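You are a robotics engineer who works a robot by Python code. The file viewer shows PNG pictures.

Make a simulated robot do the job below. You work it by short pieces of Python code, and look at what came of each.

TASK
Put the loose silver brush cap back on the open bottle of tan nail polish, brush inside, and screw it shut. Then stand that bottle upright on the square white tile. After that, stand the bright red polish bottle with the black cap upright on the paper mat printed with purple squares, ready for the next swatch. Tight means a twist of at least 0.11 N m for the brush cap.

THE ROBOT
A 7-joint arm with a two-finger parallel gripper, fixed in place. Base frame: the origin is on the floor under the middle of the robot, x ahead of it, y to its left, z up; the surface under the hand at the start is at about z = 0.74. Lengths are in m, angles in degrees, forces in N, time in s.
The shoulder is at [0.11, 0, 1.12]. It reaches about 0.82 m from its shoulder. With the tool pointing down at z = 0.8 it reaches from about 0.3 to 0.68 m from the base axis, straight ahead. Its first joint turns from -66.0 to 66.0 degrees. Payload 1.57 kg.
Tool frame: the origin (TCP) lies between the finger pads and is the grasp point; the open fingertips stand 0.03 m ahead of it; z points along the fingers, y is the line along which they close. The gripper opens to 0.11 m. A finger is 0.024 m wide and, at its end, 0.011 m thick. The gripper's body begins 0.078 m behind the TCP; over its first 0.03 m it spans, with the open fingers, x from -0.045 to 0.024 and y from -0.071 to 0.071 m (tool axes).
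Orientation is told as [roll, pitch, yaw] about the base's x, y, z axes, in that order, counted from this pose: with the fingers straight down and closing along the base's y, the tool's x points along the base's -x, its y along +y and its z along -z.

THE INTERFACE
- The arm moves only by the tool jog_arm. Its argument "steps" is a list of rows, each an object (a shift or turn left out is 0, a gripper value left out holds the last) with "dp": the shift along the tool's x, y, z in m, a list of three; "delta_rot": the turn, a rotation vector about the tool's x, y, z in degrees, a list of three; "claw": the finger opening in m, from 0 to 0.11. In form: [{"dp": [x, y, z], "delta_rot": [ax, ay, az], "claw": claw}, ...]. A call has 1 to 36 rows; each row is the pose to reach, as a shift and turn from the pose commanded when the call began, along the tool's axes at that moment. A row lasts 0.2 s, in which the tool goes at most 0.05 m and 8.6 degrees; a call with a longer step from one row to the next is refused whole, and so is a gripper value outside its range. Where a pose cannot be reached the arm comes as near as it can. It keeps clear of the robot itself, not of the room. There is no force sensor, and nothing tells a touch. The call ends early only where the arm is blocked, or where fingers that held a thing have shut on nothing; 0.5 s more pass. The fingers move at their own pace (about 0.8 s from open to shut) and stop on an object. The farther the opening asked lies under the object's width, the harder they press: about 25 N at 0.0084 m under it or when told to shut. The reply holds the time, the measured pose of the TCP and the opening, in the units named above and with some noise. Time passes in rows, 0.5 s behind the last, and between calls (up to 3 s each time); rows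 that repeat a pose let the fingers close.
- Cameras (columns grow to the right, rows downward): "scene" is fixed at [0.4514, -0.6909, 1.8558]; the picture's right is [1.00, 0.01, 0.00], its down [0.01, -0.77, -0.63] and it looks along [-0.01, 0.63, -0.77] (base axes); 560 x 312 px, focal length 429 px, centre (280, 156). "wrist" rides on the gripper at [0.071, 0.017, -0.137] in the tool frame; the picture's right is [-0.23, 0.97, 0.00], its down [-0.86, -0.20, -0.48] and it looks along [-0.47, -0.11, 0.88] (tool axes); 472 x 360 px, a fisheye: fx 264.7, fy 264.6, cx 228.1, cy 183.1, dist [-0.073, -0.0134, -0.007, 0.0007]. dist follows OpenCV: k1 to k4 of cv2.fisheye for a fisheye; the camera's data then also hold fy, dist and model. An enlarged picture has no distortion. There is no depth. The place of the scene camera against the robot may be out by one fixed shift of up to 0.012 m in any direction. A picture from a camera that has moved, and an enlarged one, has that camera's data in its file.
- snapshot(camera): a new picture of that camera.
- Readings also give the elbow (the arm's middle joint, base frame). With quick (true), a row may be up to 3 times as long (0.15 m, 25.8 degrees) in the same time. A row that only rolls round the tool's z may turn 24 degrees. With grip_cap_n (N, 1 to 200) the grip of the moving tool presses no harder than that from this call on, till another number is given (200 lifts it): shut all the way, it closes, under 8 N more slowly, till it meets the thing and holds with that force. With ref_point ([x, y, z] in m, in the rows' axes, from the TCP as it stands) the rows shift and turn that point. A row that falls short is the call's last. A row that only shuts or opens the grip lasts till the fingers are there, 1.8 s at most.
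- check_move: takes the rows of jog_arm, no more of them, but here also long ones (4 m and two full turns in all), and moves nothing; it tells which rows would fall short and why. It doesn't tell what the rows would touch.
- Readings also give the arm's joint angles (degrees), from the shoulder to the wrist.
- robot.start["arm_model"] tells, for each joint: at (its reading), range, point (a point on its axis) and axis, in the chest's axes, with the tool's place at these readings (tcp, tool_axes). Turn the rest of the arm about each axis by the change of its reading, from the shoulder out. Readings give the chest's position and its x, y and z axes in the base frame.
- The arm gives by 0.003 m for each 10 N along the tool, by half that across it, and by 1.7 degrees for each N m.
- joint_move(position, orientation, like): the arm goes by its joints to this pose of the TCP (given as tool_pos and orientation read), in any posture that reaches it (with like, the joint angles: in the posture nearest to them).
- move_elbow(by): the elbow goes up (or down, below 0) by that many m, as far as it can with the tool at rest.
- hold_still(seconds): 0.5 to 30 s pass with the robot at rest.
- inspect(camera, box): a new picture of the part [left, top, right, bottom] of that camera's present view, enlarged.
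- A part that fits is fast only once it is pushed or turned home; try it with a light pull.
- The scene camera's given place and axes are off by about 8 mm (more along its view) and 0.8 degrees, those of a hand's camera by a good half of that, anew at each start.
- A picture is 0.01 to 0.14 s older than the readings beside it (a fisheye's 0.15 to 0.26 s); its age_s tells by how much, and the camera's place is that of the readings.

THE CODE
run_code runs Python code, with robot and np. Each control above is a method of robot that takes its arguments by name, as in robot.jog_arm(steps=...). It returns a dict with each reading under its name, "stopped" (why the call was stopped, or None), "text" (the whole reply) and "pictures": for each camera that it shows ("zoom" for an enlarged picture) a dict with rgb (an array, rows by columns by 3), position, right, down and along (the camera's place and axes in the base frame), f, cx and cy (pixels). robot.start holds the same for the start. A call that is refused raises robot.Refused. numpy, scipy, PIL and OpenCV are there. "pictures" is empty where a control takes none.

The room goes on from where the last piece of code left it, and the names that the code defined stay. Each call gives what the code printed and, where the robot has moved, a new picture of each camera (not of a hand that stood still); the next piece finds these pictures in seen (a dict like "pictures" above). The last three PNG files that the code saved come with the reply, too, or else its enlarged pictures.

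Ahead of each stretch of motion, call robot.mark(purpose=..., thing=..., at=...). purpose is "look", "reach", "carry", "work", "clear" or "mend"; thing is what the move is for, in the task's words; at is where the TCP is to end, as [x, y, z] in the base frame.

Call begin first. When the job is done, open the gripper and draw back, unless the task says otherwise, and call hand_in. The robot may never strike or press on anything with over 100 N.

Request:
begin()

```text
The code runs in /workdir/runs/start0.
t: 0.0
tool_pos: [0.3629, 0.3174, 1.0152]
orientation: [0.1, 0.0, 0.1]
opening: 0.1099
joint angles: [-49.0, 31.7, 13.1, 100.8, -9.1, 48.6, 66.3]
elbow: [0.2345, 0.152, 1.3937]
chest position: [0.1092, 0.0006, 1.1211]
chest axes: [[1.0, 0.0004, 0.0], [-0.0004, 1.0, 0.0], [0.0, 0.0, 1.0]]
at 0 s; pictures: scene, wrist
```

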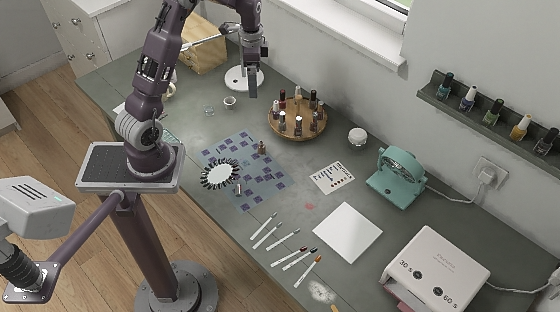

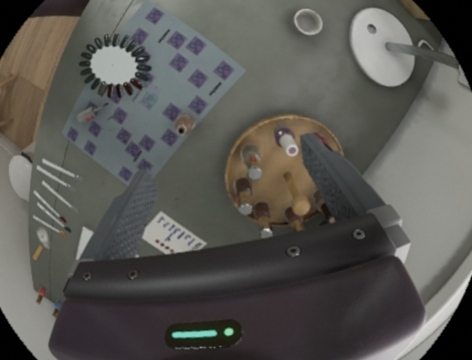

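```python
print(robot.start.keys())
print(robot.start['arm_model'])
for k,v in robot.start['pictures'].items():
    print(k,{a:b for a,b in v.items() if a!='rgb'})
a=robot.inspect(camera='scene',box=[190,120,300,220])
b=robot.inspect(camera='scene',box=[255,75,345,150])
c=robot.inspect(camera='wrist',box=[55,75,215,175])
print(a['text'])
```

```text
dict_keys(['stopped', 'text', 't', 'tool_pos', 'orientation', 'opening', 'joint angles', 'elbow', 'chest position', 'chest axes', 'pictures', 'arm_model'])
{'at': [-49.02, 31.67, 13.09, 100.79, -9.13, 48.57, 66.26], 'range': [[-64.0, 64.0], [-84.0, 118.0], [-147.0, 147.0], [2.0, 147.0], [-164.0, 164.0], [-115.0, 115.0], [-172.0, 172.0]], 'point': [[0.0, 0.0, -0.114], [0.0, 0.0, 0.0], [0.0347, 0.04, 0.0859], [0.1258, 0.1542, 0.2725], [0.1603, 0.2221, 0.2409], [0.2528, 0.3171, 0.1313], [0.2528, 0.3171, 0.0673]], 'axis': [[0.0, 0.0, -1.0], [-0.7549, 0.6558, 0.0], [0.3443, 0.3963, 0.8511], [-0.8617, 0.4932, 0.1189], [0.3016, 0.6865, -0.6616], [-0.9155, 0.4022, -0.0001], [0.0001, 0.0, -1.0]], 'slides': [False, False, False, False, False, False, False], 'tcp': [0.2528, 0.3171, -0.1057], 'tool_axes': [[-1.0, -0.0004, -0.0001], [-0.0004, 1.0, 0.0], [0.0001, 0.0, -1.0]]}
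scene {'position': array([ 0.4514, -0.6909,  1.8558]), 'right': array([0.9999, 0.0139, 0.    ]), 'down': array([ 0.0107, -0.7732, -0.6341]), 'along': array([-0.0088,  0.634 , -0.7733]), 'f': 428.6, 'cx': 280.0, 'cy': 156.0, 'age_s': 0.052}
wrist {'position': array([0.2912, 0.3349, 1.1518]), 'right': array([2.257e-01, 9.742e-01, 4.000e-04]), 'down': array([ 0.8552, -0.1983,  0.4787]), 'along': array([ 0.4665, -0.1077, -0.8779]), 'f': 264.7, 'cx': 228.1, 'cy': 183.1, 'fy': 264.6, 'dist': array([-0.073 , -0.0134, -0.007 ,  0.0007]), 'model': 'fisheye', 'age_s': 0.155}
3.12 times; it has an f, cx and cy of its own
at 0 s; pictures: 002_zoom.png, 003_zoom.png, 004_zoom.png
```

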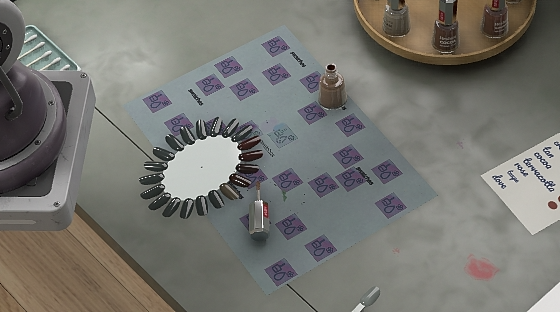

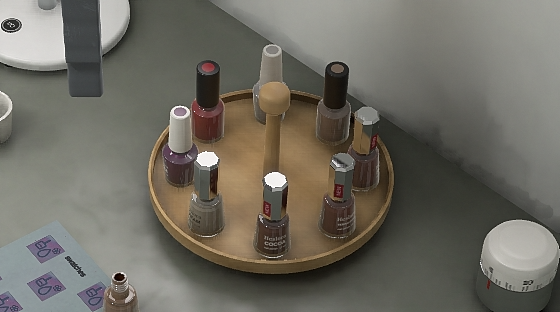

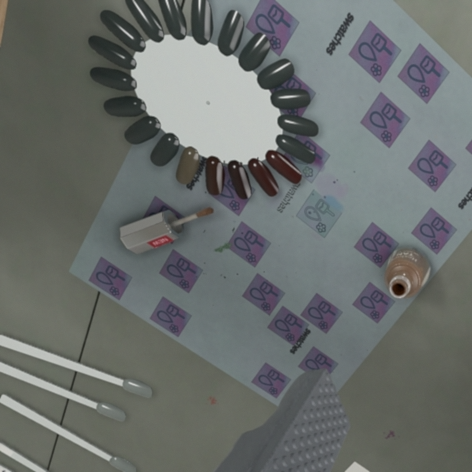

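```python
P={}
P['s_cap']=robot.inspect(camera='scene',box=[218,170,258,202])['pictures']['zoom']
P['s_bot']=robot.inspect(camera='scene',box=[242,132,282,164])['pictures']['zoom']
P['w_cap']=robot.inspect(camera='wrist',box=[70,90,120,135])['pictures']['zoom']
for k,v in P.items():
    print(k,v['rgb'].shape,{a:b for a,b in v.items() if a!='rgb'})
```

```text
s_cap (312, 560, 3) {'position': array([ 0.4514, -0.6909,  1.8558]), 'right': array([0.9999, 0.0139, 0.    ]), 'down': array([ 0.0107, -0.7732, -0.6341]), 'along': array([-0.0088,  0.634 , -0.7733]), 'f': 4178.9, 'cx': 689.5, 'cy': -136.5, 'age_s': 0.052}
s_bot (312, 560, 3) {'position': array([ 0.4514, -0.6909,  1.8558]), 'right': array([0.9999, 0.0139, 0.    ]), 'down': array([ 0.0107, -0.7732, -0.6341]), 'along': array([-0.0088,  0.634 , -0.7733]), 'f': 4178.9, 'cx': 455.5, 'cy': 234.0, 'age_s': 0.052}
w_cap (472, 472, 3) {'position': array([0.2912, 0.3349, 1.1518]), 'right': array([2.257e-01, 9.742e-01, 4.000e-04]), 'down': array([ 0.8552, -0.1983,  0.4787]), 'along': array([ 0.4665, -0.1077, -0.8779]), 'f': 1492.2, 'cx': 1137.4, 'cy': 719.0, 'age_s': 0.155}
at 0 s; pictures: 005_zoom.png, 006_zoom.png, 007_zoom.png
```

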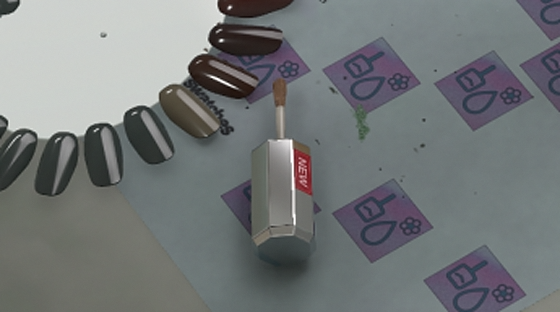

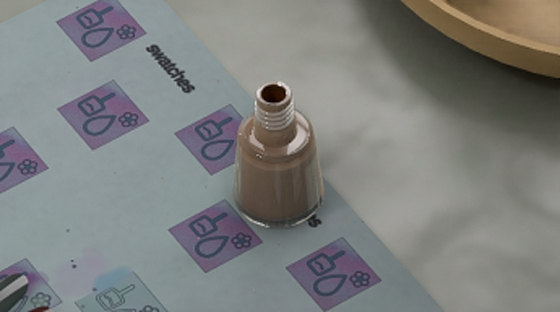

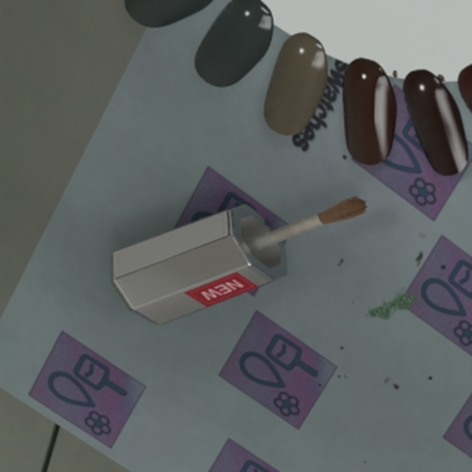

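```python
P['w_bot']=robot.inspect(camera='wrist',box=[160,100,210,150])['pictures']['zoom']
P['w_tray']=robot.inspect(camera='wrist',box=[215,105,355,245])['pictures']['zoom']
P['s_tile']=robot.inspect(camera='scene',box=[290,150,400,275])['pictures']['zoom']
for k,v in P.items():
    print(k,v['rgb'].shape,{a:b for a,b in v.items() if a!='rgb'})
```

```text
s_cap (312, 560, 3) {'position': array([ 0.4514, -0.6909,  1.8558]), 'right': array([0.9999, 0.0139, 0.    ]), 'down': array([ 0.0107, -0.7732, -0.6341]), 'along': array([-0.0088,  0.634 , -0.7733]), 'f': 4178.9, 'cx': 689.5, 'cy': -136.5, 'age_s': 0.052}
s_bot (312, 560, 3) {'position': array([ 0.4514, -0.6909,  1.8558]), 'right': array([0.9999, 0.0139, 0.    ]), 'down': array([ 0.0107, -0.7732, -0.6341]), 'along': array([-0.0088,  0.634 , -0.7733]), 'f': 4178.9, 'cx': 455.5, 'cy': 234.0, 'age_s': 0.052}
w_cap (472, 472, 3) {'position': array([0.2912, 0.3349, 1.1518]), 'right': array([2.257e-01, 9.742e-01, 4.000e-04]), 'down': array([ 0.8552, -0.1983,  0.4787]), 'along': array([ 0.4665, -0.1077, -0.8779]), 'f': 1492.2, 'cx': 1137.4, 'cy': 719.0, 'age_s': 0.155}
w_bot (472, 472, 3) {'position': array([0.2912, 0.3349, 1.1518]), 'right': array([2.257e-01, 9.742e-01, 4.000e-04]), 'down': array([ 0.8552, -0.1983,  0.4787]), 'along': array([ 0.4665, -0.1077, -0.8779]), 'f': 1760.8, 'cx': 539.8, 'cy': 643.6, 'age_s': 0.155}
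w_tray (472, 472, 3) {'position': array([0.2912, 0.3349, 1.1518]), 'right': array([2.257e-01, 9.742e-01, 4.000e-04]), 'down': array([ 0.8552, -0.1983,  0.4787]), 'along': array([ 0.4665, -0.1077, -0.8779]), 'f': 775.7, 'cx': 40.3, 'cy': 265.1, 'age_s': 0.155}
s_tile (312, 560, 3) {'position': array([ 0.4514, -0.6909,  1.8558]), 'right': array([0.9999, 0.0139, 0.    ]), 'down': array([ 0.0107, -0.7732, -0.6341]), 'along': array([-0.0088,  0.634 , -0.7733]), 'f': 1069.8, 'cx': 117.8, 'cy': 15.0, 'age_s': 0.052}
at 0 s; pictures: 008_zoom.png, 009_zoom.png, 010_zoom.png
```

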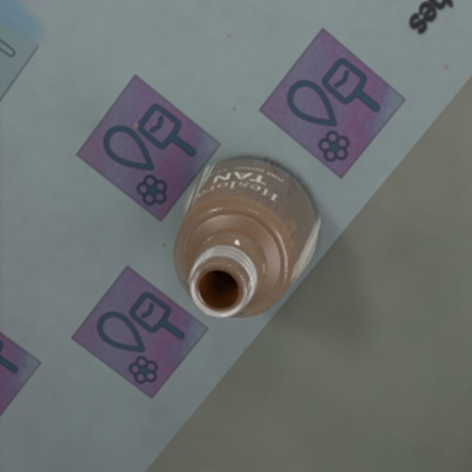

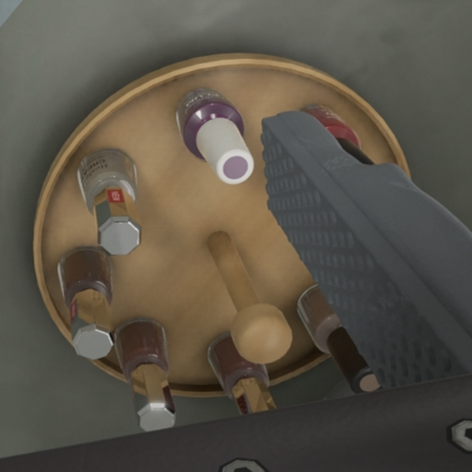

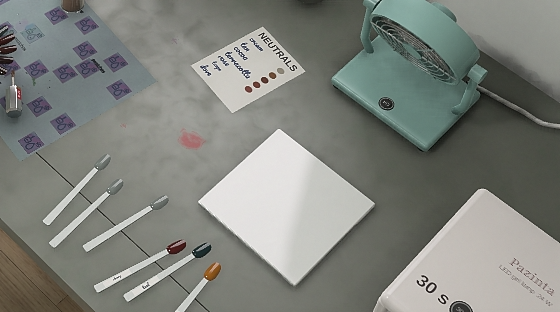

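```python
import cv2, pickle
from PIL import Image
from scipy.spatial.transform import Rotation as Rot, Slerp
from scipy.optimize import least_squares
np.set_printoptions(precision=4,suppress=True,linewidth=160)
def ray(p,u,v):
    d=p['right']*(u-p['cx'])/p['f']+p['down']*(v-p['cy'])/p['f']+p['along']
    return np.array(p['position']),d/np.linalg.norm(d)
def onz(p,u,v,z):
    o,d=ray(p,u,v); return o+d*(z-o[2])/d[2]
def tri(*rs):
    A=np.zeros((3,3));b=np.zeros(3)
    for o,d in rs:
        M=np.eye(3)-np.outer(d,d);A+=M;b+=M@o
    x=np.linalg.solve(A,b)
    return x,[round(float(np.linalg.norm(np.cross(x-o,d))),4) for o,d in rs]
print('brush tip',tri(ray(P['s_cap'],280,79),ray(P['w_cap'],365,204)))
print('sq corner',tri(ray(P['s_cap'],332,213),ray(P['w_cap'],257,310)))
print('sq corner',tri(ray(P['s_cap'],394,178),ray(P['w_cap'],337,367)))
print('sq corner',tri(ray(P['s_cap'],434,228),ray(P['w_cap'],299,429)))
print('mouth',tri(ray(P['s_bot'],274,93),ray(P['w_bot'],218,289)))
print('sq corner',tri(ray(P['s_bot'],168,231),ray(P['w_bot'],135,74)))
print('sq corner',tri(ray(P['s_bot'],205,273),ray(P['w_bot'],76,154)))
print('sq corner',tri(ray(P['s_bot'],286,268),ray(P['w_bot'],128,265)))
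for i in range(3):
    r=robot.snapshot(camera='wrist'); print(r.keys(), r['text'], r['pictures']['wrist']['position'])
```

```text
brush tip (array([0.3089, 0.1241, 0.7482]), [0.0035, 0.0035])
sq corner (array([0.3284, 0.0775, 0.739 ]), [0.0033, 0.0033])
sq corner (array([0.3477, 0.0915, 0.7393]), [0.0034, 0.0034])
sq corner (array([0.3616, 0.0723, 0.739 ]), [0.0033, 0.0033])
mouth (array([0.3807, 0.2434, 0.7925]), [0.0039, 0.0039])
sq corner (array([0.3428, 0.2269, 0.7376]), [0.0038, 0.0038])
sq corner (array([0.3566, 0.2078, 0.7385]), [0.0038, 0.0038])
sq corner (array([0.3843, 0.2107, 0.7385]), [0.0038, 0.0038])
dict_keys(['stopped', 'text', 'taken', 'pictures']) taken [0.2912 0.3349 1.1518]
dict_keys(['stopped', 'text', 'taken', 'pictures']) taken [0.2912 0.3349 1.1518]
dict_keys(['stopped', 'text', 'taken', 'pictures']) taken [0.2912 0.3349 1.1518]
at 0 s; pictures: none, as the robot has not moved
```

```python
def Rc(p): 
    M=np.array([p['right'],p['down'],p['along']]).T
    u,s,vt=np.linalg.svd(M); return u@vt
def zoom(cam,box):
    return robot.inspect(camera=cam,box=[int(round(b)) for b in box])['pictures']['zoom']
def proj(p,X,pose=None):
    o,R=pose if pose is not None else (np.array(p['position']),Rc(p))
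    c=(np.asarray(X)-o)@R
    if p.get('model')=='fisheye':
        r=np.hypot(c[...,0],c[...,1]); th=np.arctan2(r,c[...,2]); k=p['dist']
        td=th*(1+k[0]*th**2+k[1]*th**4+k[2]*th**6+k[3]*th**8)
        return np.stack([p['f']*td*c[...,0]/np.maximum(r,1e-9)+p['cx'],p['fy']*td*c[...,1]/np.maximum(r,1e-9)+p['cy']],-1)
    return np.stack([p['f']*c[...,0]/c[...,2]+p['cx'],p['f']*c[...,1]/c[...,2]+p['cy']],-1)
def mosaic(ps,x0,x1,y0,y1,res,z=0.74,pose=None):
    xs=np.arange(x0,x1,res);ys=np.arange(y1,y0,-res)
    X=np.stack(list(np.meshgrid(xs,ys))+[np.full((len(ys),len(xs)),z)],-1)
    acc=np.zeros(X.shape);W=np.zeros(X.shape[:2])
    for p in ps:
        uv=(proj(p,X,pose)-0.5).astype(np.float32);h,w=p['rgb'].shape[:2]
        wt=np.clip(np.minimum(np.minimum(uv[...,0]-2,w-3-uv[...,0]),np.minimum(uv[...,1]-2,h-3-uv[...,1])),0,40)
        acc+=cv2.remap(p['rgb'],uv[...,0],uv[...,1],cv2.INTER_LINEAR)*wt[...,None];W+=wt
    return (acc/np.maximum(W,1e-6)[...,None]).astype(np.uint8),X,W>0
S0=[zoom('scene',[x,y,x+93,y+52]) for x in (170,245,320) for y in (70,112,154,196,238)]
W0=[zoom('wrist',[x,y,x+80,y+80]) for x in (50,115,180,245) for y in (0,60,120,170)]
ms,Xg,_=mosaic(S0,0.15,0.55,-0.03,0.37,0.0004)
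mw,_,_=mosaic(W0,0.15,0.55,-0.03,0.37,0.0004)
Image.fromarray(ms).save('ms.png');Image.fromarray(mw).save('mw.png')
```

```text
at 0 s; pictures: ms.png, mw.png
```

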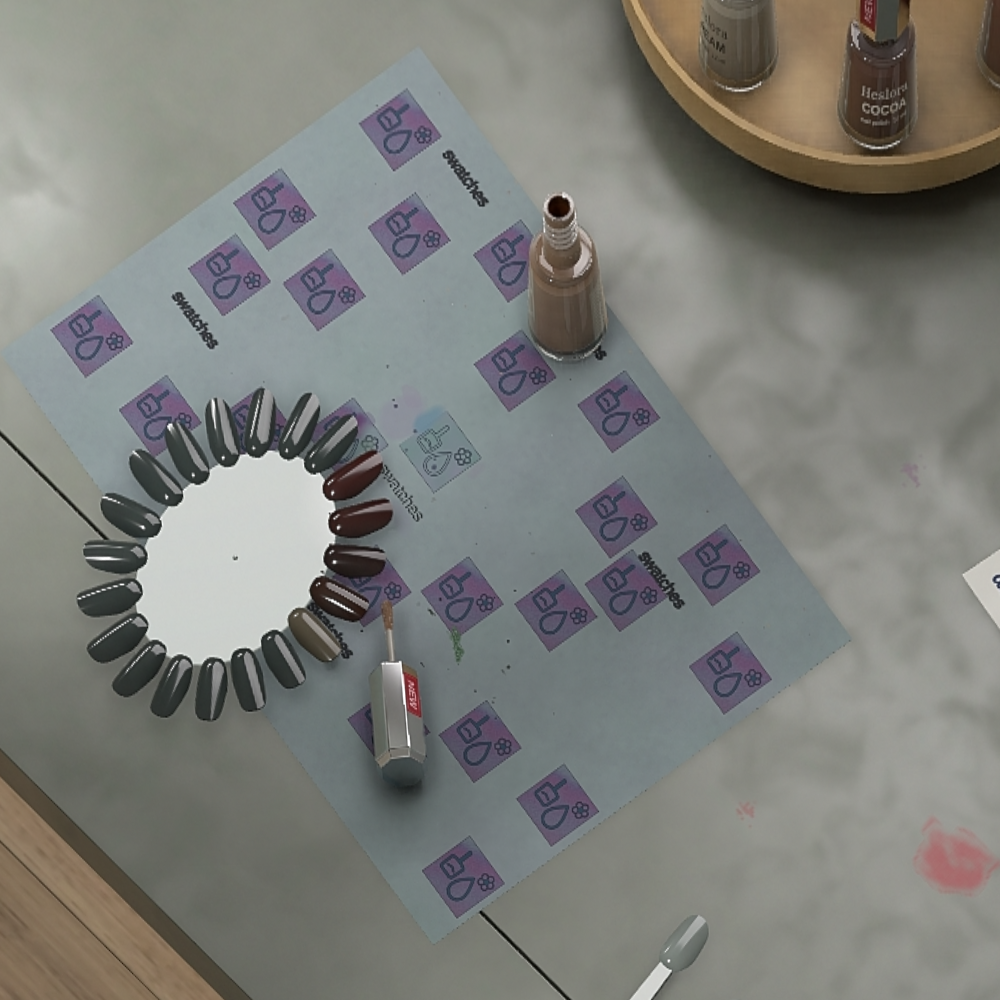

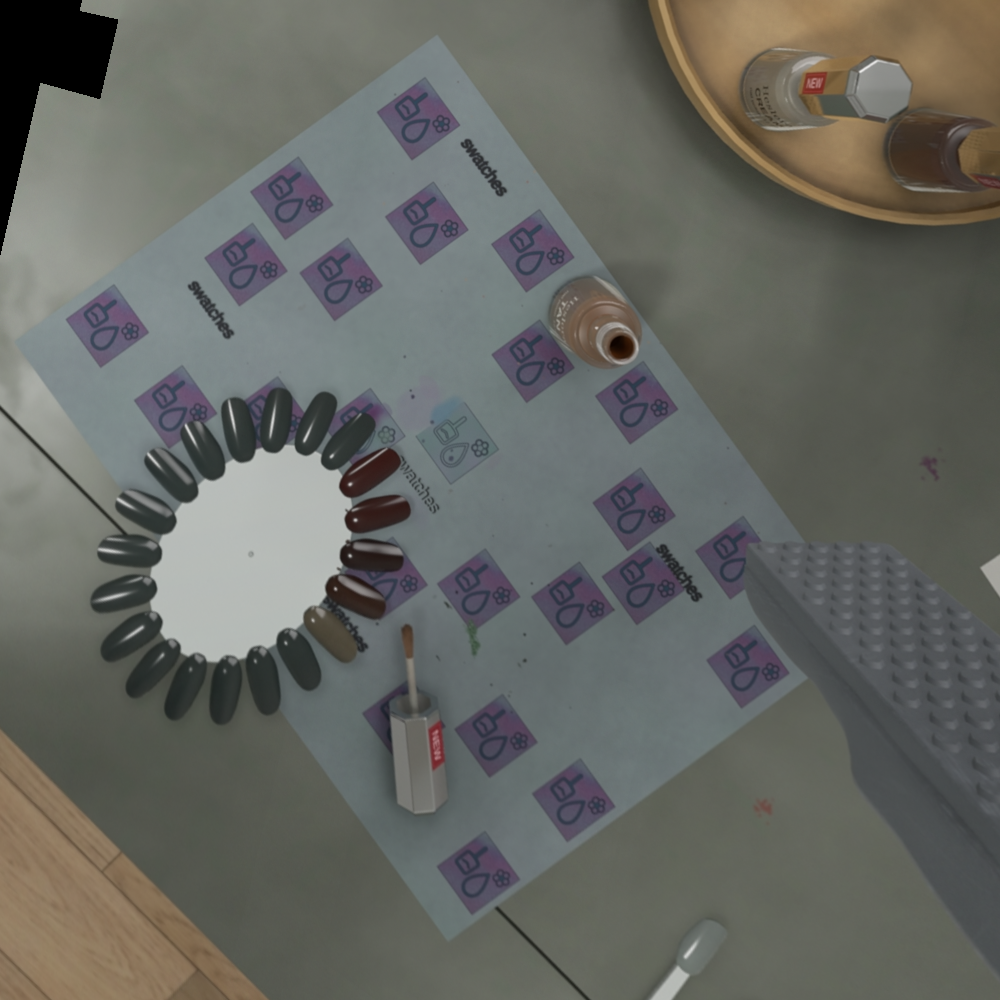

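```python
P['w_fl']=zoom('wrist',[70,150,190,270])
P['w_fr']=zoom('wrist',[285,115,405,235])
P['s_hand']=zoom('scene',[200,10,310,110])
```

```text
at 0 s; pictures: 045_zoom.png, 046_zoom.png, 047_zoom.png
```

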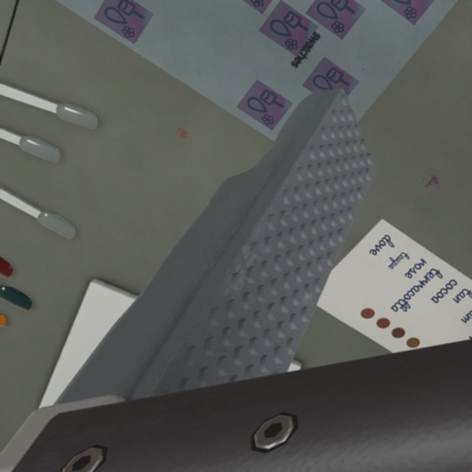

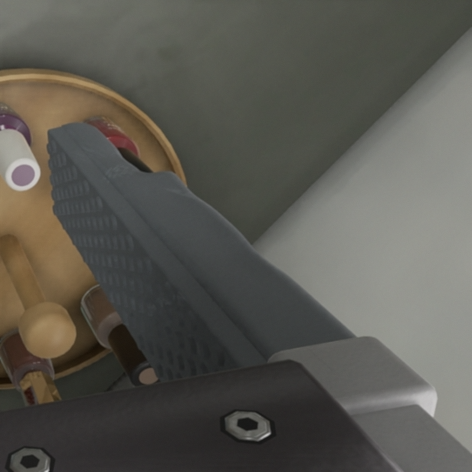

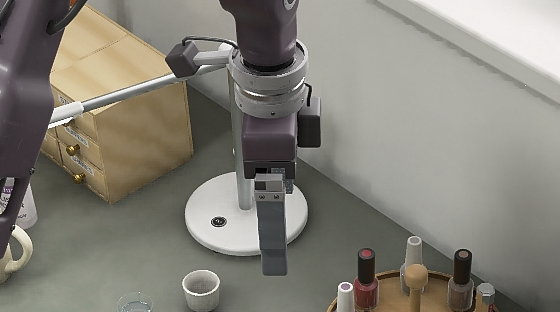

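```python
sqpx=[(418,118),(291,198),(426,222),(246,264),(341,279),(532,250),(107,325),(533,361),(636,402),(634,509),(478,589),(573,603),(643,583),(748,666),(496,735),(573,799),(478,872),(457,442)]
RES=0.0004
SQ=np.array([Xg[v,u] for u,v in sqpx])
def gray(m): 
    g=m[...,1].astype(np.float32); return cv2.GaussianBlur(g,(0,0),1.0)
H=36
TEM=[gray(mw)[v-H:v+H+1,u-H:u+H+1].copy() for u,v in sqpx]
yy,xx=np.mgrid[-H:H+1,-H:H+1]; MASK=((xx**2+yy**2)<=H*H).astype(np.float32)
def match(ps,pts,pose=None,sr=30,thr=0.85):
    out={}
    o,R=pose if pose is not None else (np.array(ps[0]['position']),Rc(ps[0]))
    for i,c in enumerate(pts):
        n=H+sr
        m,X,ok=mosaic(ps,c[0]-n*RES,c[0]+(n+.5)*RES,c[1]-(n+.5)*RES,c[1]+n*RES,RES,c[2],(o,R))
        if ok.mean()<0.85: continue
        r=cv2.matchTemplate(gray(m),TEM[i],cv2.TM_CCOEFF_NORMED,mask=MASK); r=np.nan_to_num(r,posinf=0,neginf=0)
        v,u=np.unravel_index(r.argmax(),r.shape)
        if r.max()<thr or min(u,v)==0 or max(u,v)>=2*sr: continue
        du=.5*(r[v,u-1]-r[v,u+1])/(r[v,u-1]-2*r[v,u]+r[v,u+1]);dv=.5*(r[v-1,u]-r[v+1,u])/(r[v-1,u]-2*r[v,u]+r[v+1,u])
        Xw=X[v+H,u+H]+np.array([du*RES,-dv*RES,0]); d=(Xw-o)@R
        out[i]=(d/np.linalg.norm(d),float(r.max()))
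    return out
obsS=match(S0,SQ);obsW0=match(W0,SQ)
print({k:round(v[1],2) for k,v in obsS.items()},len(obsW0))
oS0=np.array(S0[0]['position']);RS0=Rc(S0[0])
def f(x):
    o=oS0+x[:3];R=RS0@Rot.from_rotvec(x[3:]).as_matrix();res=[]
    for k,(d,_) in obsS.items():
        c=(SQ[k]-o)@R;res+=list((c/np.linalg.norm(c)-d)[:2]/1e-4)
    return np.r_[res,x[:3]/0.01,x[3:]/0.014]
s=least_squares(f,np.zeros(6));print(s.x,np.std(s.fun))
poseS=(oS0+s.x[:3],RS0@Rot.from_rotvec(s.x[3:]).as_matrix())
def cdir(p,u,v):
    d=np.array([(u-p['cx'])/p['f'],(v-p['cy'])/p['f'],1]);return d/np.linalg.norm(d)
def rayp(p,u,v,pose): return pose[0],pose[1]@cdir(p,u,v)
print('brush tip',tri(rayp(P['s_cap'],280,79,poseS),ray(P['w_cap'],365,204)))
print('brush root',tri(rayp(P['s_cap'],280,106,poseS),ray(P['w_cap'],321,219)))
print('mouth',tri(rayp(P['s_bot'],274,93,poseS),ray(P['w_bot'],218,289)))
def big(p,box,k,name):
    im=Image.fromarray(p['rgb']).crop(box);im.resize((im.width*k,im.height*k),Image.BICUBIC).save(name)
big(P['s_cap'],(200,60,360,280),4,'a.png');big(P['w_cap'],(90,170,390,350),3,'b.png');big(P['s_bot'],(200,60,360,250),4,'c.png')
```

```text
{0: 0.99, 1: 0.99, 2: 0.99, 3: 0.98, 4: 0.99, 6: 0.99, 7: 0.96, 8: 0.99, 9: 0.99, 10: 0.99, 11: 0.99, 12: 0.99, 13: 0.98, 14: 0.99, 15: 0.99, 16: 0.99, 17: 0.97} 18
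[-0.003  -0.0079  0.004   0.0044  0.0075  0.0002] 0.4864417092504396
brush tip (array([0.3121, 0.1254, 0.7497]), [0.0002, 0.0002])
brush root (array([0.3129, 0.1133, 0.7511]), [0.0001, 0.0001])
mouth (array([0.3841, 0.2446, 0.7939]), [0.0, 0.0])
at 0 s; pictures: a.png, b.png, c.png
```

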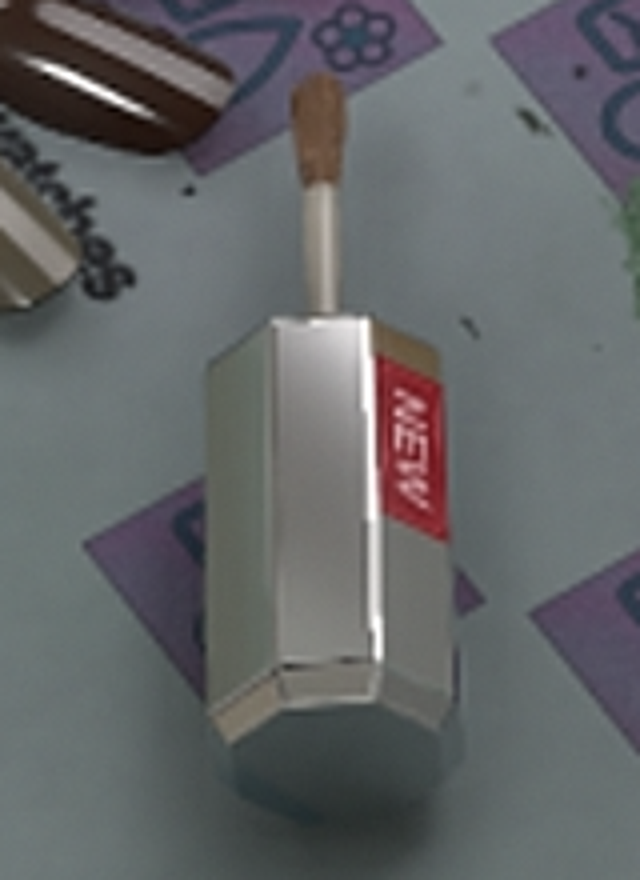

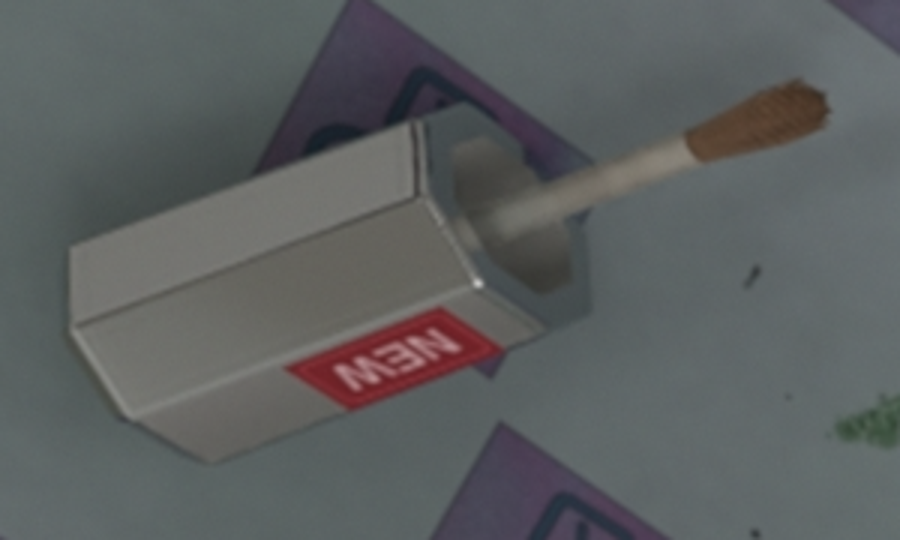

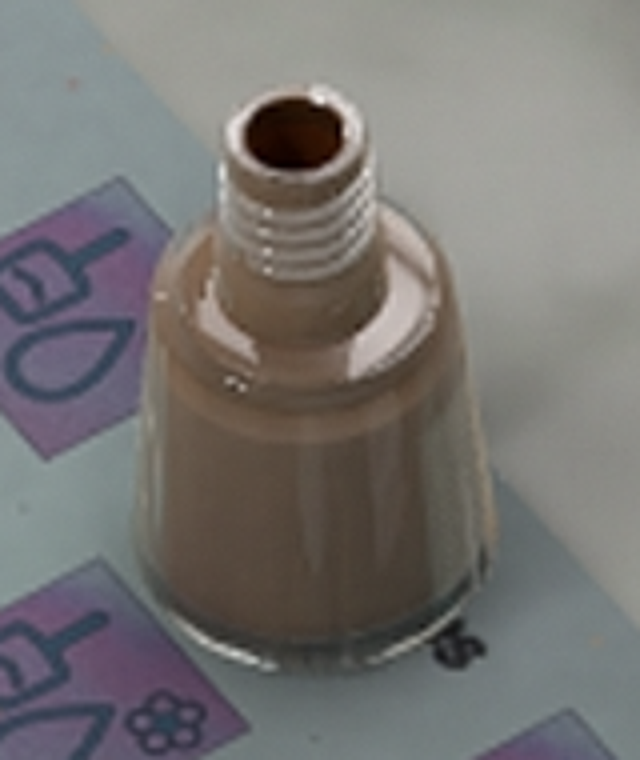

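```python
sc=lambda u,v:cdir(P['s_cap'],200+u/4,60+v/4)
wc=lambda u,v:cdir(P['w_cap'],90+u/3,170+v/3)
poseW0=(np.array(W0[0]['position']),Rc(W0[0]))
FE={'c_open_l':(sc(273,322),wc(418,197)),'c_open_r':(sc(368,320),wc(472,287)),'c_top_l':(sc(279,666),wc(76,325)),'c_top_r':(sc(377,661),wc(134,416)),
 'tip':(sc(318,78),wc(822,100)),'root':(sc(320,180),wc(697,147)),
 'mouth':(cdir(P['s_bot'],200+296/4,60+134/4),cdir(P['w_bot'],218,289))}
def T2(k): return tri((poseS[0],poseS[1]@FE[k][0]),(poseW0[0],poseW0[1]@FE[k][1]))
for k in FE: print(k,T2(k))
P['s_tray']=zoom('scene',[255,75,345,150])
for k,a,b in [('white',(180,113),(236,167)),('cream',(207,159),(120,236)),('cocoa',(275,179),(93,343)),('terra',(342,160),(156,417)),('knob',(274,97),(261,333)),('black2',(337,68),(370,382))]:
    FE[k]=(cdir(P['s_tray'],*a),cdir(P['w_tray'],*b));print(k,T2(k))
def sz(p,u,v,z):
    o,d=rayp(p,u,v,poseS);return o+d*(z-o[2])/d[2]
print('red',sz(P['s_tray'],207,67,T2('black2')[0][2]))
tile=[sz(P['s_tile'],u,v,0.746) for u,v in [(279,128),(375,204),(294,286),(198,201)]];print(tile,np.mean(tile,0))
AM=robot.start['arm_model'];CH=np.array(robot.start['chest position'])
q0=np.array(AM['at']);QR=np.array(AM['range'])
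def fk(q,allp=False):
    R=np.eye(3);t=np.zeros(3);pts=[]
    for i in range(7):
        a=np.array(AM['axis'][i]);a=a/np.linalg.norm(a);p=np.array(AM['point'][i])
        pts.append(R@p+t+CH)
        Ri=Rot.from_rotvec(a*np.radians(q[i]-q0[i])).as_matrix()
        t=t+R@(p-Ri@p);R=R@Ri
    pos=R@np.array(AM['tcp'])+t+CH;Rt=R@np.array(AM['tool_axes']).T
    return (pos,Rt,pts) if allp else (pos,Rt)
RD=np.diag([-1.,1,-1])
def Ro(o): return Rot.from_euler('xyz',o,degrees=True).as_matrix()@RD
def oR(R): return Rot.from_matrix(R@RD).as_euler('xyz',degrees=True)
def ik(p,R,qs):
    f=lambda q:np.r_[(fk(q)[0]-p)*1000,Rot.from_matrix(fk(q)[1]@R.T).as_rotvec()*300,(q-qs)*0.003]
    s=least_squares(f,np.clip(qs,QR[:,0]+.01,QR[:,1]-.01),bounds=(QR[:,0],QR[:,1]));return s.x,np.linalg.norm(s.fun[:6])
```

```text
c_open_l (array([0.311 , 0.0933, 0.7595]), [0.0, 0.0])
c_open_r (array([0.3188, 0.0938, 0.7592]), [0.0001, 0.0001])
c_top_l (array([0.314 , 0.0595, 0.7598]), [0.0, 0.0])
c_top_r (array([0.322 , 0.0601, 0.7597]), [0.0002, 0.0002])
tip (array([0.3119, 0.1252, 0.7497]), [0.0001, 0.0001])
root (array([0.3129, 0.1137, 0.7512]), [0.0001, 0.0001])
mouth (array([0.3841, 0.2446, 0.7937]), [0.0, 0.0])
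white (array([0.4306, 0.3896, 0.8364]), [0.0002, 0.0002])
cream (array([0.4527, 0.335 , 0.8366]), [0.0005, 0.0005])
cocoa (array([0.5072, 0.312 , 0.8374]), [0.0008, 0.0008])
terra (array([0.5618, 0.3351, 0.8359]), [0.0014, 0.0014])
knob (array([0.5073, 0.3894, 0.8546]), [0.0008, 0.0008])
black2 (array([0.5623, 0.4437, 0.8377]), [0.0014, 0.0014])
red [0.4525 0.445  0.8377]
[array([0.6485, 0.043 , 0.746 ]), array([ 0.7526, -0.0628,  0.746 ]), array([ 0.6469, -0.1679,  0.746 ]), array([ 0.5437, -0.0613,  0.746 ])] [ 0.6479 -0.0622  0.746 ]
at 0 s; pictures: 048_zoom.png
```

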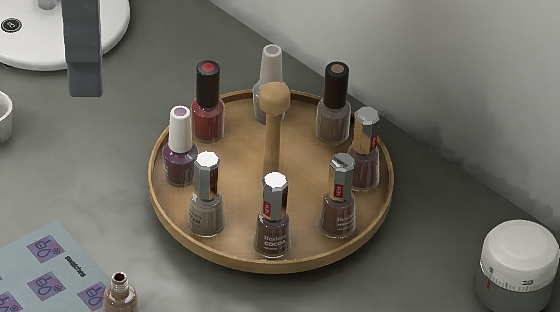

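```python
CMD={'p':np.array([0.3623,0.3177,1.0151]),'R':RD.copy()}
LOG=[]
def rows_of(poses,base=None):
    p0,R0=(CMD['p'],CMD['R']) if base is None else base
    rows=[]
    for ps in poses:
        p,R=ps[:2]
        r={'dp':[float(v) for v in R0.T@(p-p0)],'delta_rot':[float(v) for v in np.degrees(Rot.from_matrix(R0.T@R).as_rotvec())]}
        if len(ps)>2 and ps[2] is not None: r['claw']=float(ps[2])
        rows.append(r)
    return rows
def go(poses,**kw):
    r=robot.jog_arm(steps=rows_of(poses),**kw)
    CMD['p'],CMD['R']=np.array(poses[-1][0]),np.array(poses[-1][1])
    LOG.append((CMD['p'].copy(),CMD['R'].copy(),r))
    print('stopped',r['stopped'],'t',r['t'],'pos',r['tool_pos'],'ori',r['orientation'],'open',r['opening'],'q',r['joint angles'])
    print(' meas-cmd',np.array(r['tool_pos'])-CMD['p'],np.degrees(Rot.from_matrix(Ro(r['orientation'])@CMD['R'].T).as_rotvec()))
    if r['stopped']: print(r['text'])
    return r
def ease(t): return 0.5-0.5*np.cos(np.pi*t)
def bez(ctrl,s):
    c=[np.array(x,float) for x in ctrl]
    while len(c)>1: c=[(1-s)*a+s*b for a,b in zip(c[:-1],c[1:])]
    return c[0]
def path(ctrl,R1,n,claw=None,start=None):
    p0,R0=(CMD['p'],CMD['R']) if start is None else start
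    sl=Slerp([0,1],Rot.from_matrix([R0,R1]));out=[]
    for i in range(1,n+1):
        s=min(1,ease(i/n));out.append((bez([p0]+list(ctrl),s),sl(s).as_matrix(),None if claw is None else claw[0]+(claw[1]-claw[0])*s))
    return out
UP=np.array([0,0,1.])
def Rpick(head,a=45):
    b=np.array([np.cos(np.radians(head)),np.sin(np.radians(head)),0]);s,c=np.sin(np.radians(a)),np.cos(np.radians(a))
    z=b*s-UP*c;x=b*c+UP*s;return np.array([x,np.cross(z,x),z]).T
def Rins(head,a=45):
    h=np.array([np.cos(np.radians(head)),np.sin(np.radians(head)),0]);s,c=np.sin(np.radians(a)),np.cos(np.radians(a))
    z=h*c-UP*s;x=-h*s-UP*c;return np.array([x,np.cross(z,x),z]).T
def Rdown(yaw): return Ro([0,0,yaw])
Rg=Rpick(95.25);bdir=np.array([-0.0915,0.9958,0])
corner=np.array([0.3149,0.094,0.742])-0.020*bdir
pg=corner-Rg@np.array([-0.012,0,0.03]);print(pg,oR(Rg))
qg,e=ik(pg,Rg,q0);print(qg,e,fk(qg,True)[2][3])
for hd in (0,-20,-45,-70,-90,-135,180):
    R=Rins(hd);h=np.array([np.cos(np.radians(hd)),np.sin(np.radians(hd)),0])
    for z in (0.87,0.825):
        q,e=ik(np.array([0.384,0.2446,z])-0.022*h,R,qg);print(hd,z,q.round(0),round(e,2),fk(q,True)[2][3])
for p in ([0.384,0.2446,0.815],[0.648,-0.062,0.825],[0.648,-0.062,0.88],[0.4525,0.445,0.84],[0.4525,0.445,0.96]):
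    q,e=ik(np.array(p),Rdown(0),q0);print(p,q.round(0),round(e,2))
pre=pg-0.04*Rg[:,2]+0.04*UP
ps=path([[0.36,0.15,1.0],pre-0.04*Rg[:,2]+0.05*UP,pre],Rg,20,claw=(0.11,0.04))
print(robot.check_move(steps=rows_of(ps+[(pg,Rg)]))['text'])
```

```text
[0.3179 0.0614 0.7717] [  0.    45.   -84.75]
[ 47.5969  81.1295  34.972  131.1222  -3.5168   0.6292  56.6684] 0.00036953479325446014 [ 0.347  -0.2369  1.1512]
0 0.87 [-49.  62.  31. 128.  70. -72.  -6.] 0.0 [0.2987 0.2434 1.2589]
0 0.825 [-52.  70.  28. 124.  65. -73.  -1.] 0.0 [0.3008 0.2629 1.2123]
-20 0.87 [-42.  68.  42. 112.  85. -83. -12.] 0.0 [0.3321 0.229  1.2308]
-20 0.825 [-44.  75.  39. 109.  81. -82.  -9.] 0.0 [0.3334 0.2431 1.1903]
-45 0.87 [-37.  76.  52.  91.  94. -97. -13.] 0.0 [0.3599 0.2173 1.1846]
-45 0.825 [-38.  83.  51.  88.  90. -95. -12.] 0.0 [0.3601 0.2247 1.1471]
-70 0.87 [ -34.   85.   61.   70.   98. -109.  -10.] 0.0 [0.375  0.2077 1.1394]
-70 0.825 [ -35.   91.   61.   67.   94. -107.  -10.] 0.0 [0.3719 0.2117 1.1039]
-90 0.87 [ -33.   89.   64.   54.  102. -115.   -6.] 0.0 [0.3793 0.2028 1.1164]
-90 0.825 [ -33.   96.   69.   50.   93. -115.   -8.] 0.0 [0.3742 0.2044 1.0751]
-135 0.87 [ -27.   91.   53.   32.  129. -115.    9.] 0.0 [0.3981 0.1737 1.0999]
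-135 0.825 [ -29.   98.   58.   24.  122. -115.    6.] 0.0 [0.3862 0.1834 1.0602]
180 0.87 [  -2.   99.   82.   51.  124. -105.   55.] 0.0 [0.439  0.0411 1.0624]
180 0.825 [  -4.  105.   84.   46.  118. -104.   51.] 0.0 [0.4309 0.0494 1.0317]
[0.384, 0.2446, 0.815] [-47.  56.   2. 116. -10.   9.  59.] 0.0
[0.648, -0.062, 0.825] [ 10.  73.  19.  59. -23.  51.  11.] 0.0
[0.648, -0.062, 0.88] [ 10.  67.  19.  60. -21.  56.  10.] 0.0
[0.4525, 0.445, 0.84] [-51.  76.  17.  47. -20.  59.  66.] 0.0
[0.4525, 0.445, 0.96] [-51.  65.  19.  44. -18.  73.  65.] 0.0
every row is in reach
at 0 s; pictures: scene, wrist
```

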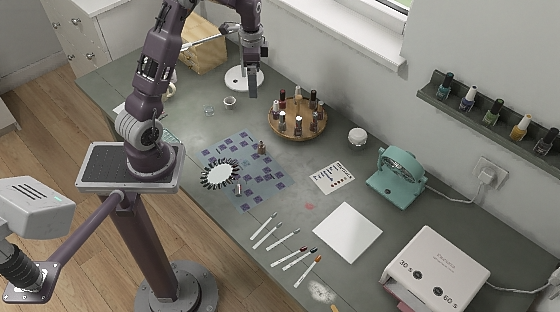

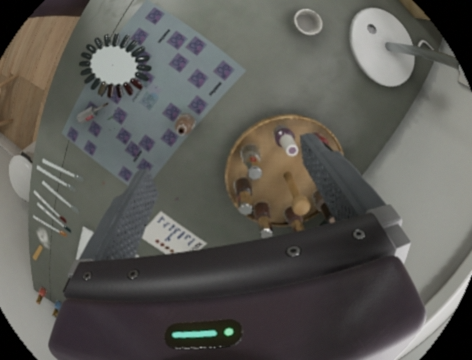

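```python
Ri=Rins(0)
seq=ps[3::4]+[(pg,Rg),(pg+0.08*UP,Rg),(np.array([0.362,0.2446,0.89]),Ri),(np.array([0.362,0.2446,0.82]),Ri),(np.array([0.384,0.2446,0.87]),Rdown(0)),(np.array([0.384,0.2446,0.87]),Rdown(90))]
print(robot.check_move(steps=rows_of(seq))['text'])
VIEWS=[{'p':CMD['p'].copy(),'R':CMD['R'].copy(),'given':poseW0,'obs':obsW0}]
robot.mark(purpose='reach',thing='silver brush cap',at=[float(v) for v in pg])
r=go(ps)
```

```text
every row is in reach
stopped None t 4.5 pos [0.3228, 0.0323, 0.8388] ori [0.3, 45.0, -84.3] open 0.0401 q [42.4, 64.5, 22.7, 127.1, 45.2, 23.2, 10.5]
 meas-cmd [ 0.0023 -0.0009 -0.0012] [ 0.0202 -0.2112  0.2379]
at 4 s; pictures: scene, wrist
```

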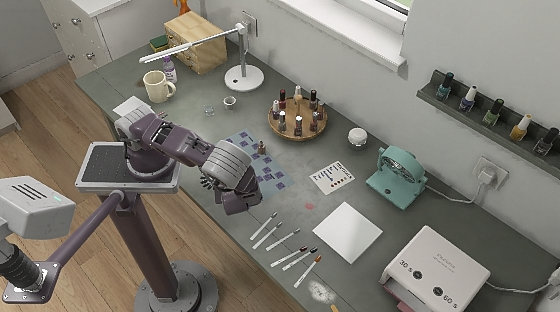

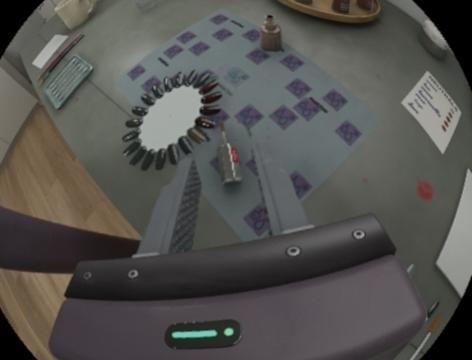

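```python
def given(p): return (np.array(p['position']),Rc(p))
def sq_zooms(half=0.032):
    full=robot.snapshot(camera='wrist')['pictures']['wrist'];out=[]
    uv=proj(full,SQ)
    done=[]
    for x in range(40,400,55):
        for y in range(0,230,55):
            if np.any((uv[:,0]>x-15)&(uv[:,0]<x+95)&(uv[:,1]>y-15)&(uv[:,1]<y+95)): out.append(zoom('wrist',[x,y,x+80,y+80]))
    return full,out
full1,W1=sq_zooms()
print(len(W1),given(full1)[0],given(W1[0])[0],r['pictures'].keys(), [given(v)[0] for v in r['pictures'].values()])
obs=match(W1,SQ);print({k:round(v[1],2) for k,v in obs.items()})
VIEWS.append({'p':CMD['p'].copy(),'R':CMD['R'].copy(),'given':given(W1[0]),'obs':obs})
for V,rd in zip(VIEWS,[robot.start,r]):
    print('cmd',V['R'].T@(V['given'][0]-V['p']),np.degrees(Rot.from_matrix(V['R'].T@V['given'][1]).as_rotvec()))
    Rm=Ro(rd['orientation']);print('meas',Rm.T@(V['given'][0]-rd['tool_pos']),np.degrees(Rot.from_matrix(Rm.T@V['given'][1]).as_rotvec()))
    print('fk',fk(np.array(rd['joint angles']))[0])
P['w1_cap']=zoom('wrist',[175,105,275,205])
P['w1_bot']=zoom('wrist',[240,0,300,60])
P['s_red']=zoom('scene',[262,80,312,125])
```

```text
18 [ 0.3428 -0.0125  0.9864] [ 0.3428 -0.0125  0.9864] dict_keys([]) []
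{0: 0.99, 1: 0.99, 2: 0.99, 3: 0.99, 4: 0.99, 5: 0.89, 6: 0.99, 7: 0.94, 8: 0.98, 9: 0.98, 10: 0.99, 11: 0.98, 12: 0.98, 13: 0.98, 17: 0.97}
cmd [ 0.0711  0.0172 -0.1367] [-20.4128 -25.6408 100.6429]
meas [ 0.0717  0.0179 -0.1366] [-20.3251 -25.752  100.712 ]
fk [0.3618 0.3175 1.0151]
cmd [ 0.0699  0.018  -0.1372] [-20.4015 -25.664  100.4066]
meas [ 0.0714  0.0162 -0.1372] [-20.3614 -25.7276 100.7206]
fk [0.3211 0.0328 0.8404]
at 4 s; pictures: 073_zoom.png, 074_zoom.png, 075_zoom.png
```

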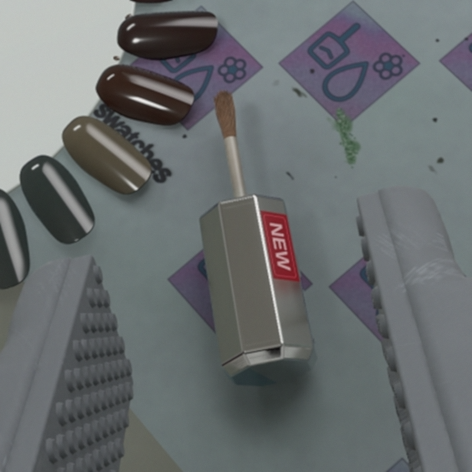

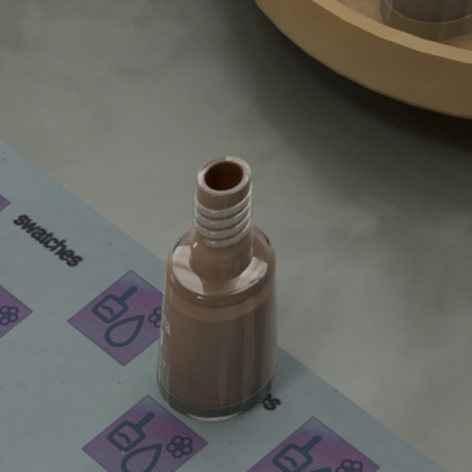

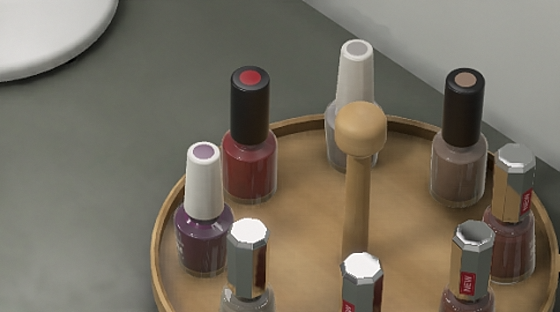

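```python
HE_t=np.array([0.0711,0.0170,-0.1368]);HE_R=RD.T@poseW0[1]
def tcp_of(g):
    R=g[1]@HE_R.T;return g[0]-R@HE_t,R
FING=[(cdir(P['w_fl'],343,90),-1,0.1099),(cdir(P['w_fr'],48,132),1,0.1099),(cdir(P['w1_cap'],92,256),-1,0.040),(cdir(P['w1_cap'],358,196),1,0.040)]
CAL={}
def BA(use_f=True,show=True):
    nV=len(VIEWS);nS=len(SQ)
    def unpack(x):
        he=x[:6];s=x[6:12];z=x[12];fd=x[13:16];pts=np.c_[SQ[:,:2]+x[16:16+2*nS].reshape(-1,2),np.full(nS,0.74+z)];vn=x[16+2*nS:].reshape(-1,6)
        ht=HE_t+he[:3];hR=HE_R@Rot.from_rotvec(he[3:]).as_matrix();poses=[];tc=[]
        for V,n in zip(VIEWS,vn):
            p,R=tcp_of(V['given']);p=p+n[:3];R=Rot.from_rotvec(n[3:]).as_matrix()@R;poses.append((p+R@ht,R@hR));tc.append((p,R))
        return he,s,z,fd,pts,vn,ht,hR,poses,tc,(oS0+s[:3],RS0@Rot.from_rotvec(s[3:]).as_matrix())
    def f(x):
        he,s,z,fd,pts,vn,ht,hR,poses,tc,pS=unpack(x);res=[]
        for ob,(o,R) in zip([V['obs'] for V in VIEWS]+[obsS],poses+[pS]):
            ks=list(ob)
            if not ks: continue
            c=(pts[ks]-o)@R;L=np.linalg.norm(c,axis=1)[:,None];d=np.array([ob[k][0] for k in ks]);w=np.array([1 if ob[k][1]>0.96 else .3 for k in ks])[:,None]
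            res+=list((w*(c-d*L)/1e-4).ravel())
        n1=len(res)
        for d,sg,op in FING:
            c=(np.array([0.012+fd[0],sg*(op/2+0.0007+fd[1]),0.03+fd[2]])-ht)@hR;res+=list((c-d*np.linalg.norm(c))/3e-4*use_f)
        CAL['n1']=n1
        return np.r_[res,he[:3]/0.004,he[3:]/0.007,s[:3]/0.01,s[3:]/0.014,z/0.005,fd/0.0007,(vn[:,:3]/0.0005).ravel(),(vn[:,3:]/0.0015).ravel()]
    sol=least_squares(f,np.zeros(16+2*nS+6*nV),x_scale=1e-3)
    he,s,z,fd,pts,vn,ht,hR,poses,tc,pS=unpack(sol.x)
    sd=np.sqrt(np.diag(np.linalg.inv(sol.jac.T@sol.jac)))
    CAL.update(pts=pts,ht=ht,hR=hR,poses=poses,tc=tc,pS=pS,z=0.74+z)
    if show:
        print('he',he,'sd',sd[:6],'\nz',round(0.74+z,4),round(sd[12],4),'fd',fd,'rms',round(np.std(sol.fun[:CAL['n1']]),2),'fing',sol.fun[CAL['n1']:CAL['n1']+3*len(FING)].round(1));print('view noise\n',vn)
BA(False);BA(True)
OB={k:{'S':v[0],0:v[1]} for k,v in FE.items()}
for k,uv in dict(c_open_l=(219,203),c_open_r=(256,196),c_top_l=(244,353),c_top_r=(282,345),tip=(224,93),root=(230,136)).items(): OB[k][1]=cdir(P['w1_cap'],*uv)
OB['mouth'][1]=cdir(P['w1_bot'],223.5,176)
def T(k):
    rs=[]
    for v,d in OB[k].items():
        o,R=CAL['pS'] if v=='S' else CAL['poses'][v];rs.append((o,R@d))
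    return tri(*rs)
for k in OB: print(k,T(k))
```

```text
he [ 0.0051  0.0015  0.0009 -0.0013  0.0073 -0.0034] sd [0.0016 0.0018 0.0028 0.0015 0.0014 0.0033] 
z 0.7381 0.0032 fd [-0. -0.  0.] rms 0.17 fing [-0. -0. -0.  0. -0. -0. -0.  0. -0. -0.  0.  0.]
view noise
 [[ 0.0001  0.0001 -0.0003  0.0004 -0.0011 -0.0009]
 [-0.0001 -0.0001  0.0003  0.001  -0.0006  0.001 ]]
he [ 0.0058  0.0009 -0.0018 -0.0016  0.0072 -0.0015] sd [0.0007 0.0003 0.0012 0.0014 0.0014 0.0023] 
z 0.7396 0.0011 fd [-0.0004 -0.      0.0002] rms 0.17 fing [-0.9 -1.5 -0.4  0.5 -0.5 -0.2  0.7  0.1  0.1 -0.2  1.7  0.3]
view noise
 [[ 0.0002  0.0001 -0.0002  0.0001 -0.0013 -0.0007]
 [-0.0002 -0.0001  0.0002  0.0011 -0.0009  0.0013]]
c_open_l (array([0.308 , 0.0962, 0.7594]), [0.0001, 0.0001, 0.0001])
c_open_r (array([0.3159, 0.0968, 0.7591]), [0.0002, 0.0001, 0.0003])
c_top_l (array([0.3112, 0.0622, 0.7594]), [0.0002, 0.0001, 0.0002])
c_top_r (array([0.3191, 0.063 , 0.7594]), [0.0002, 0.0001, 0.0001])
tip (array([0.3089, 0.1281, 0.7494]), [0.0003, 0.0001, 0.0004])
root (array([0.31  , 0.1165, 0.7508]), [0.0002, 0.0, 0.0003])
mouth (array([0.3809, 0.2475, 0.7936]), [0.0001, 0.0001, 0.0001])
white (array([0.4271, 0.3934, 0.836 ]), [0.0003, 0.0003])
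cream (array([0.4494, 0.3384, 0.8365]), [0.0005, 0.0005])
cocoa (array([0.5042, 0.3154, 0.8375]), [0.0007, 0.0007])
terra (array([0.559 , 0.3387, 0.8362]), [0.001, 0.001])
knob (array([0.5042, 0.3932, 0.8546]), [0.0004, 0.0004])
black2 (array([0.5592, 0.448 , 0.8377]), [0.0006, 0.0006])
at 4 s; pictures: none, as the robot has not moved
```

```python
op=(T('c_open_l')[0]+T('c_open_r')[0])/2;tp=(T('c_top_l')[0]+T('c_top_r')[0])/2
bdir=op-tp;bdir[2]=0;bdir/=np.linalg.norm(bdir);hd=np.degrees(np.arctan2(bdir[1],bdir[0]))
Rg=Rpick(hd);corner=np.r_[op[:2],CAL['z']+0.0022]-0.0195*bdir
pg=corner-Rg@np.array([-0.012,0,0.03]);print(hd,pg)
robot.mark(purpose='reach',thing='silver brush cap',at=[float(v) for v in pg])
r=go(path([pg+0.03*UP-0.005*bdir,pg],Rg,8,claw=(0.04,0.034)))
def addview():
    full,W=sq_zooms();g=given(W[0]);p,R=tcp_of(g)
    obs=match(W,CAL['pts'],(p+R@CAL['ht'],R@CAL['hR']),sr=15);print({k:round(v[1],2) for k,v in obs.items()})
    VIEWS.append({'p':CMD['p'].copy(),'R':CMD['R'].copy(),'given':g,'obs':obs});BA()
    p,R=CAL['tc'][-1];print('view',len(VIEWS)-1,'tcp-cmd',p-CMD['p'],np.degrees(Rot.from_matrix(R@CMD['R'].T).as_rotvec()))
addview()
p,R=CAL['tc'][-1]
for k in ('c_open_l','c_open_r','c_top_l','c_top_r','tip'): print(k,R.T@(T(k)[0]-p))
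print('corner h',(p+R@np.array([-0.012,0,0.03]))[2]-CAL['z'])
P['w2_cap']=zoom('wrist',[165,100,295,230])
Image.fromarray(P['w2_cap']['rgb']).save('a.png')
```

```text
95.42505866165796 [0.315  0.0644 0.7715]
stopped None t 6.5 pos [0.3157, 0.0649, 0.7711] ori [0.1, 45.2, -84.3] open 0.034 q [43.0, 80.6, 26.9, 122.5, 47.6, 11.3, 4.2]
 meas-cmd [ 0.0007  0.0005 -0.0004] [ 0.2059 -0.0509  0.2041]
{1: 0.99, 2: 0.99, 3: 0.99, 4: 0.99, 5: 0.85, 6: 1.0, 7: 0.95, 8: 0.99, 9: 0.99, 10: 0.99, 11: 0.99, 12: 0.99, 13: 0.99, 15: 0.96, 17: 0.97}
he [ 0.0064  0.001  -0.0026 -0.0021  0.0074 -0.0011] sd [0.0006 0.0003 0.0012 0.0012 0.0011 0.0022] 
z 0.7399 0.001 fd [-0.0002  0.0001  0.0001] rms 0.21 fing [-0.7 -1.5 -0.3  0.2 -0.4 -0.1  0.4  0.2  0.1 -0.   1.7  0.2]
view noise
 [[ 0.0001  0.0002 -0.0003  0.0001 -0.0011 -0.0008]
 [-0.0009  0.     -0.0001  0.0013 -0.0005  0.0013]
 [ 0.0007 -0.0002  0.0004 -0.0004 -0.0005 -0.0001]]
view 2 tcp-cmd [ 0.0004 -0.0001 -0.0008] [0.1442 0.017  0.0591]
c_open_l [ 0.015  -0.0049  0.0308]
c_open_r [0.0147 0.003  0.0309]
c_top_l [-0.0091 -0.005   0.0066]
c_top_r [-0.0091  0.0031  0.0065]
tip [ 0.0303 -0.0009  0.0603]
corner h 0.0011810287370851436
at 7 s; pictures: scene, wrist, a.png
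```

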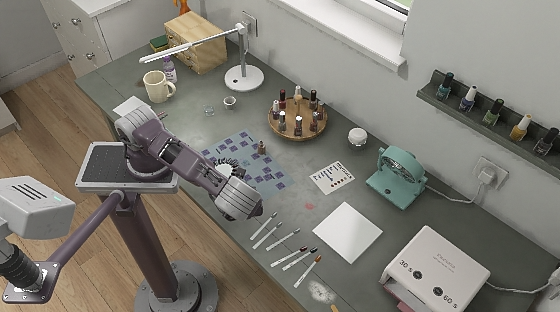

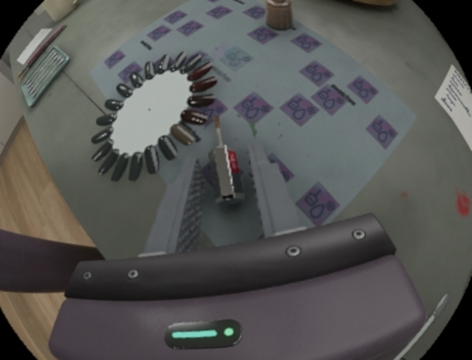

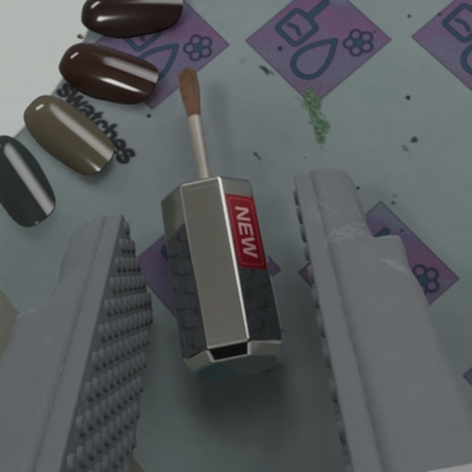

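```python
r=go([(CMD['p'],CMD['R'],0.0)],grip_cap_n=20)
P['w3_cap']=zoom('wrist',[175,105,280,210])
Image.fromarray(P['w3_cap']['rgb']).resize((944,944),Image.BICUBIC).save('a.png')
```

```text
stopped None t 7.7 pos [0.3157, 0.0649, 0.7711] ori [0.1, 45.2, -84.3] open 0.0194 q [43.0, 80.6, 26.9, 122.5, 47.6, 11.3, 4.2]
 meas-cmd [ 0.0007  0.0005 -0.0004] [ 0.2059 -0.0509  0.2041]
at 8 s; pictures: scene, wrist, a.png
```

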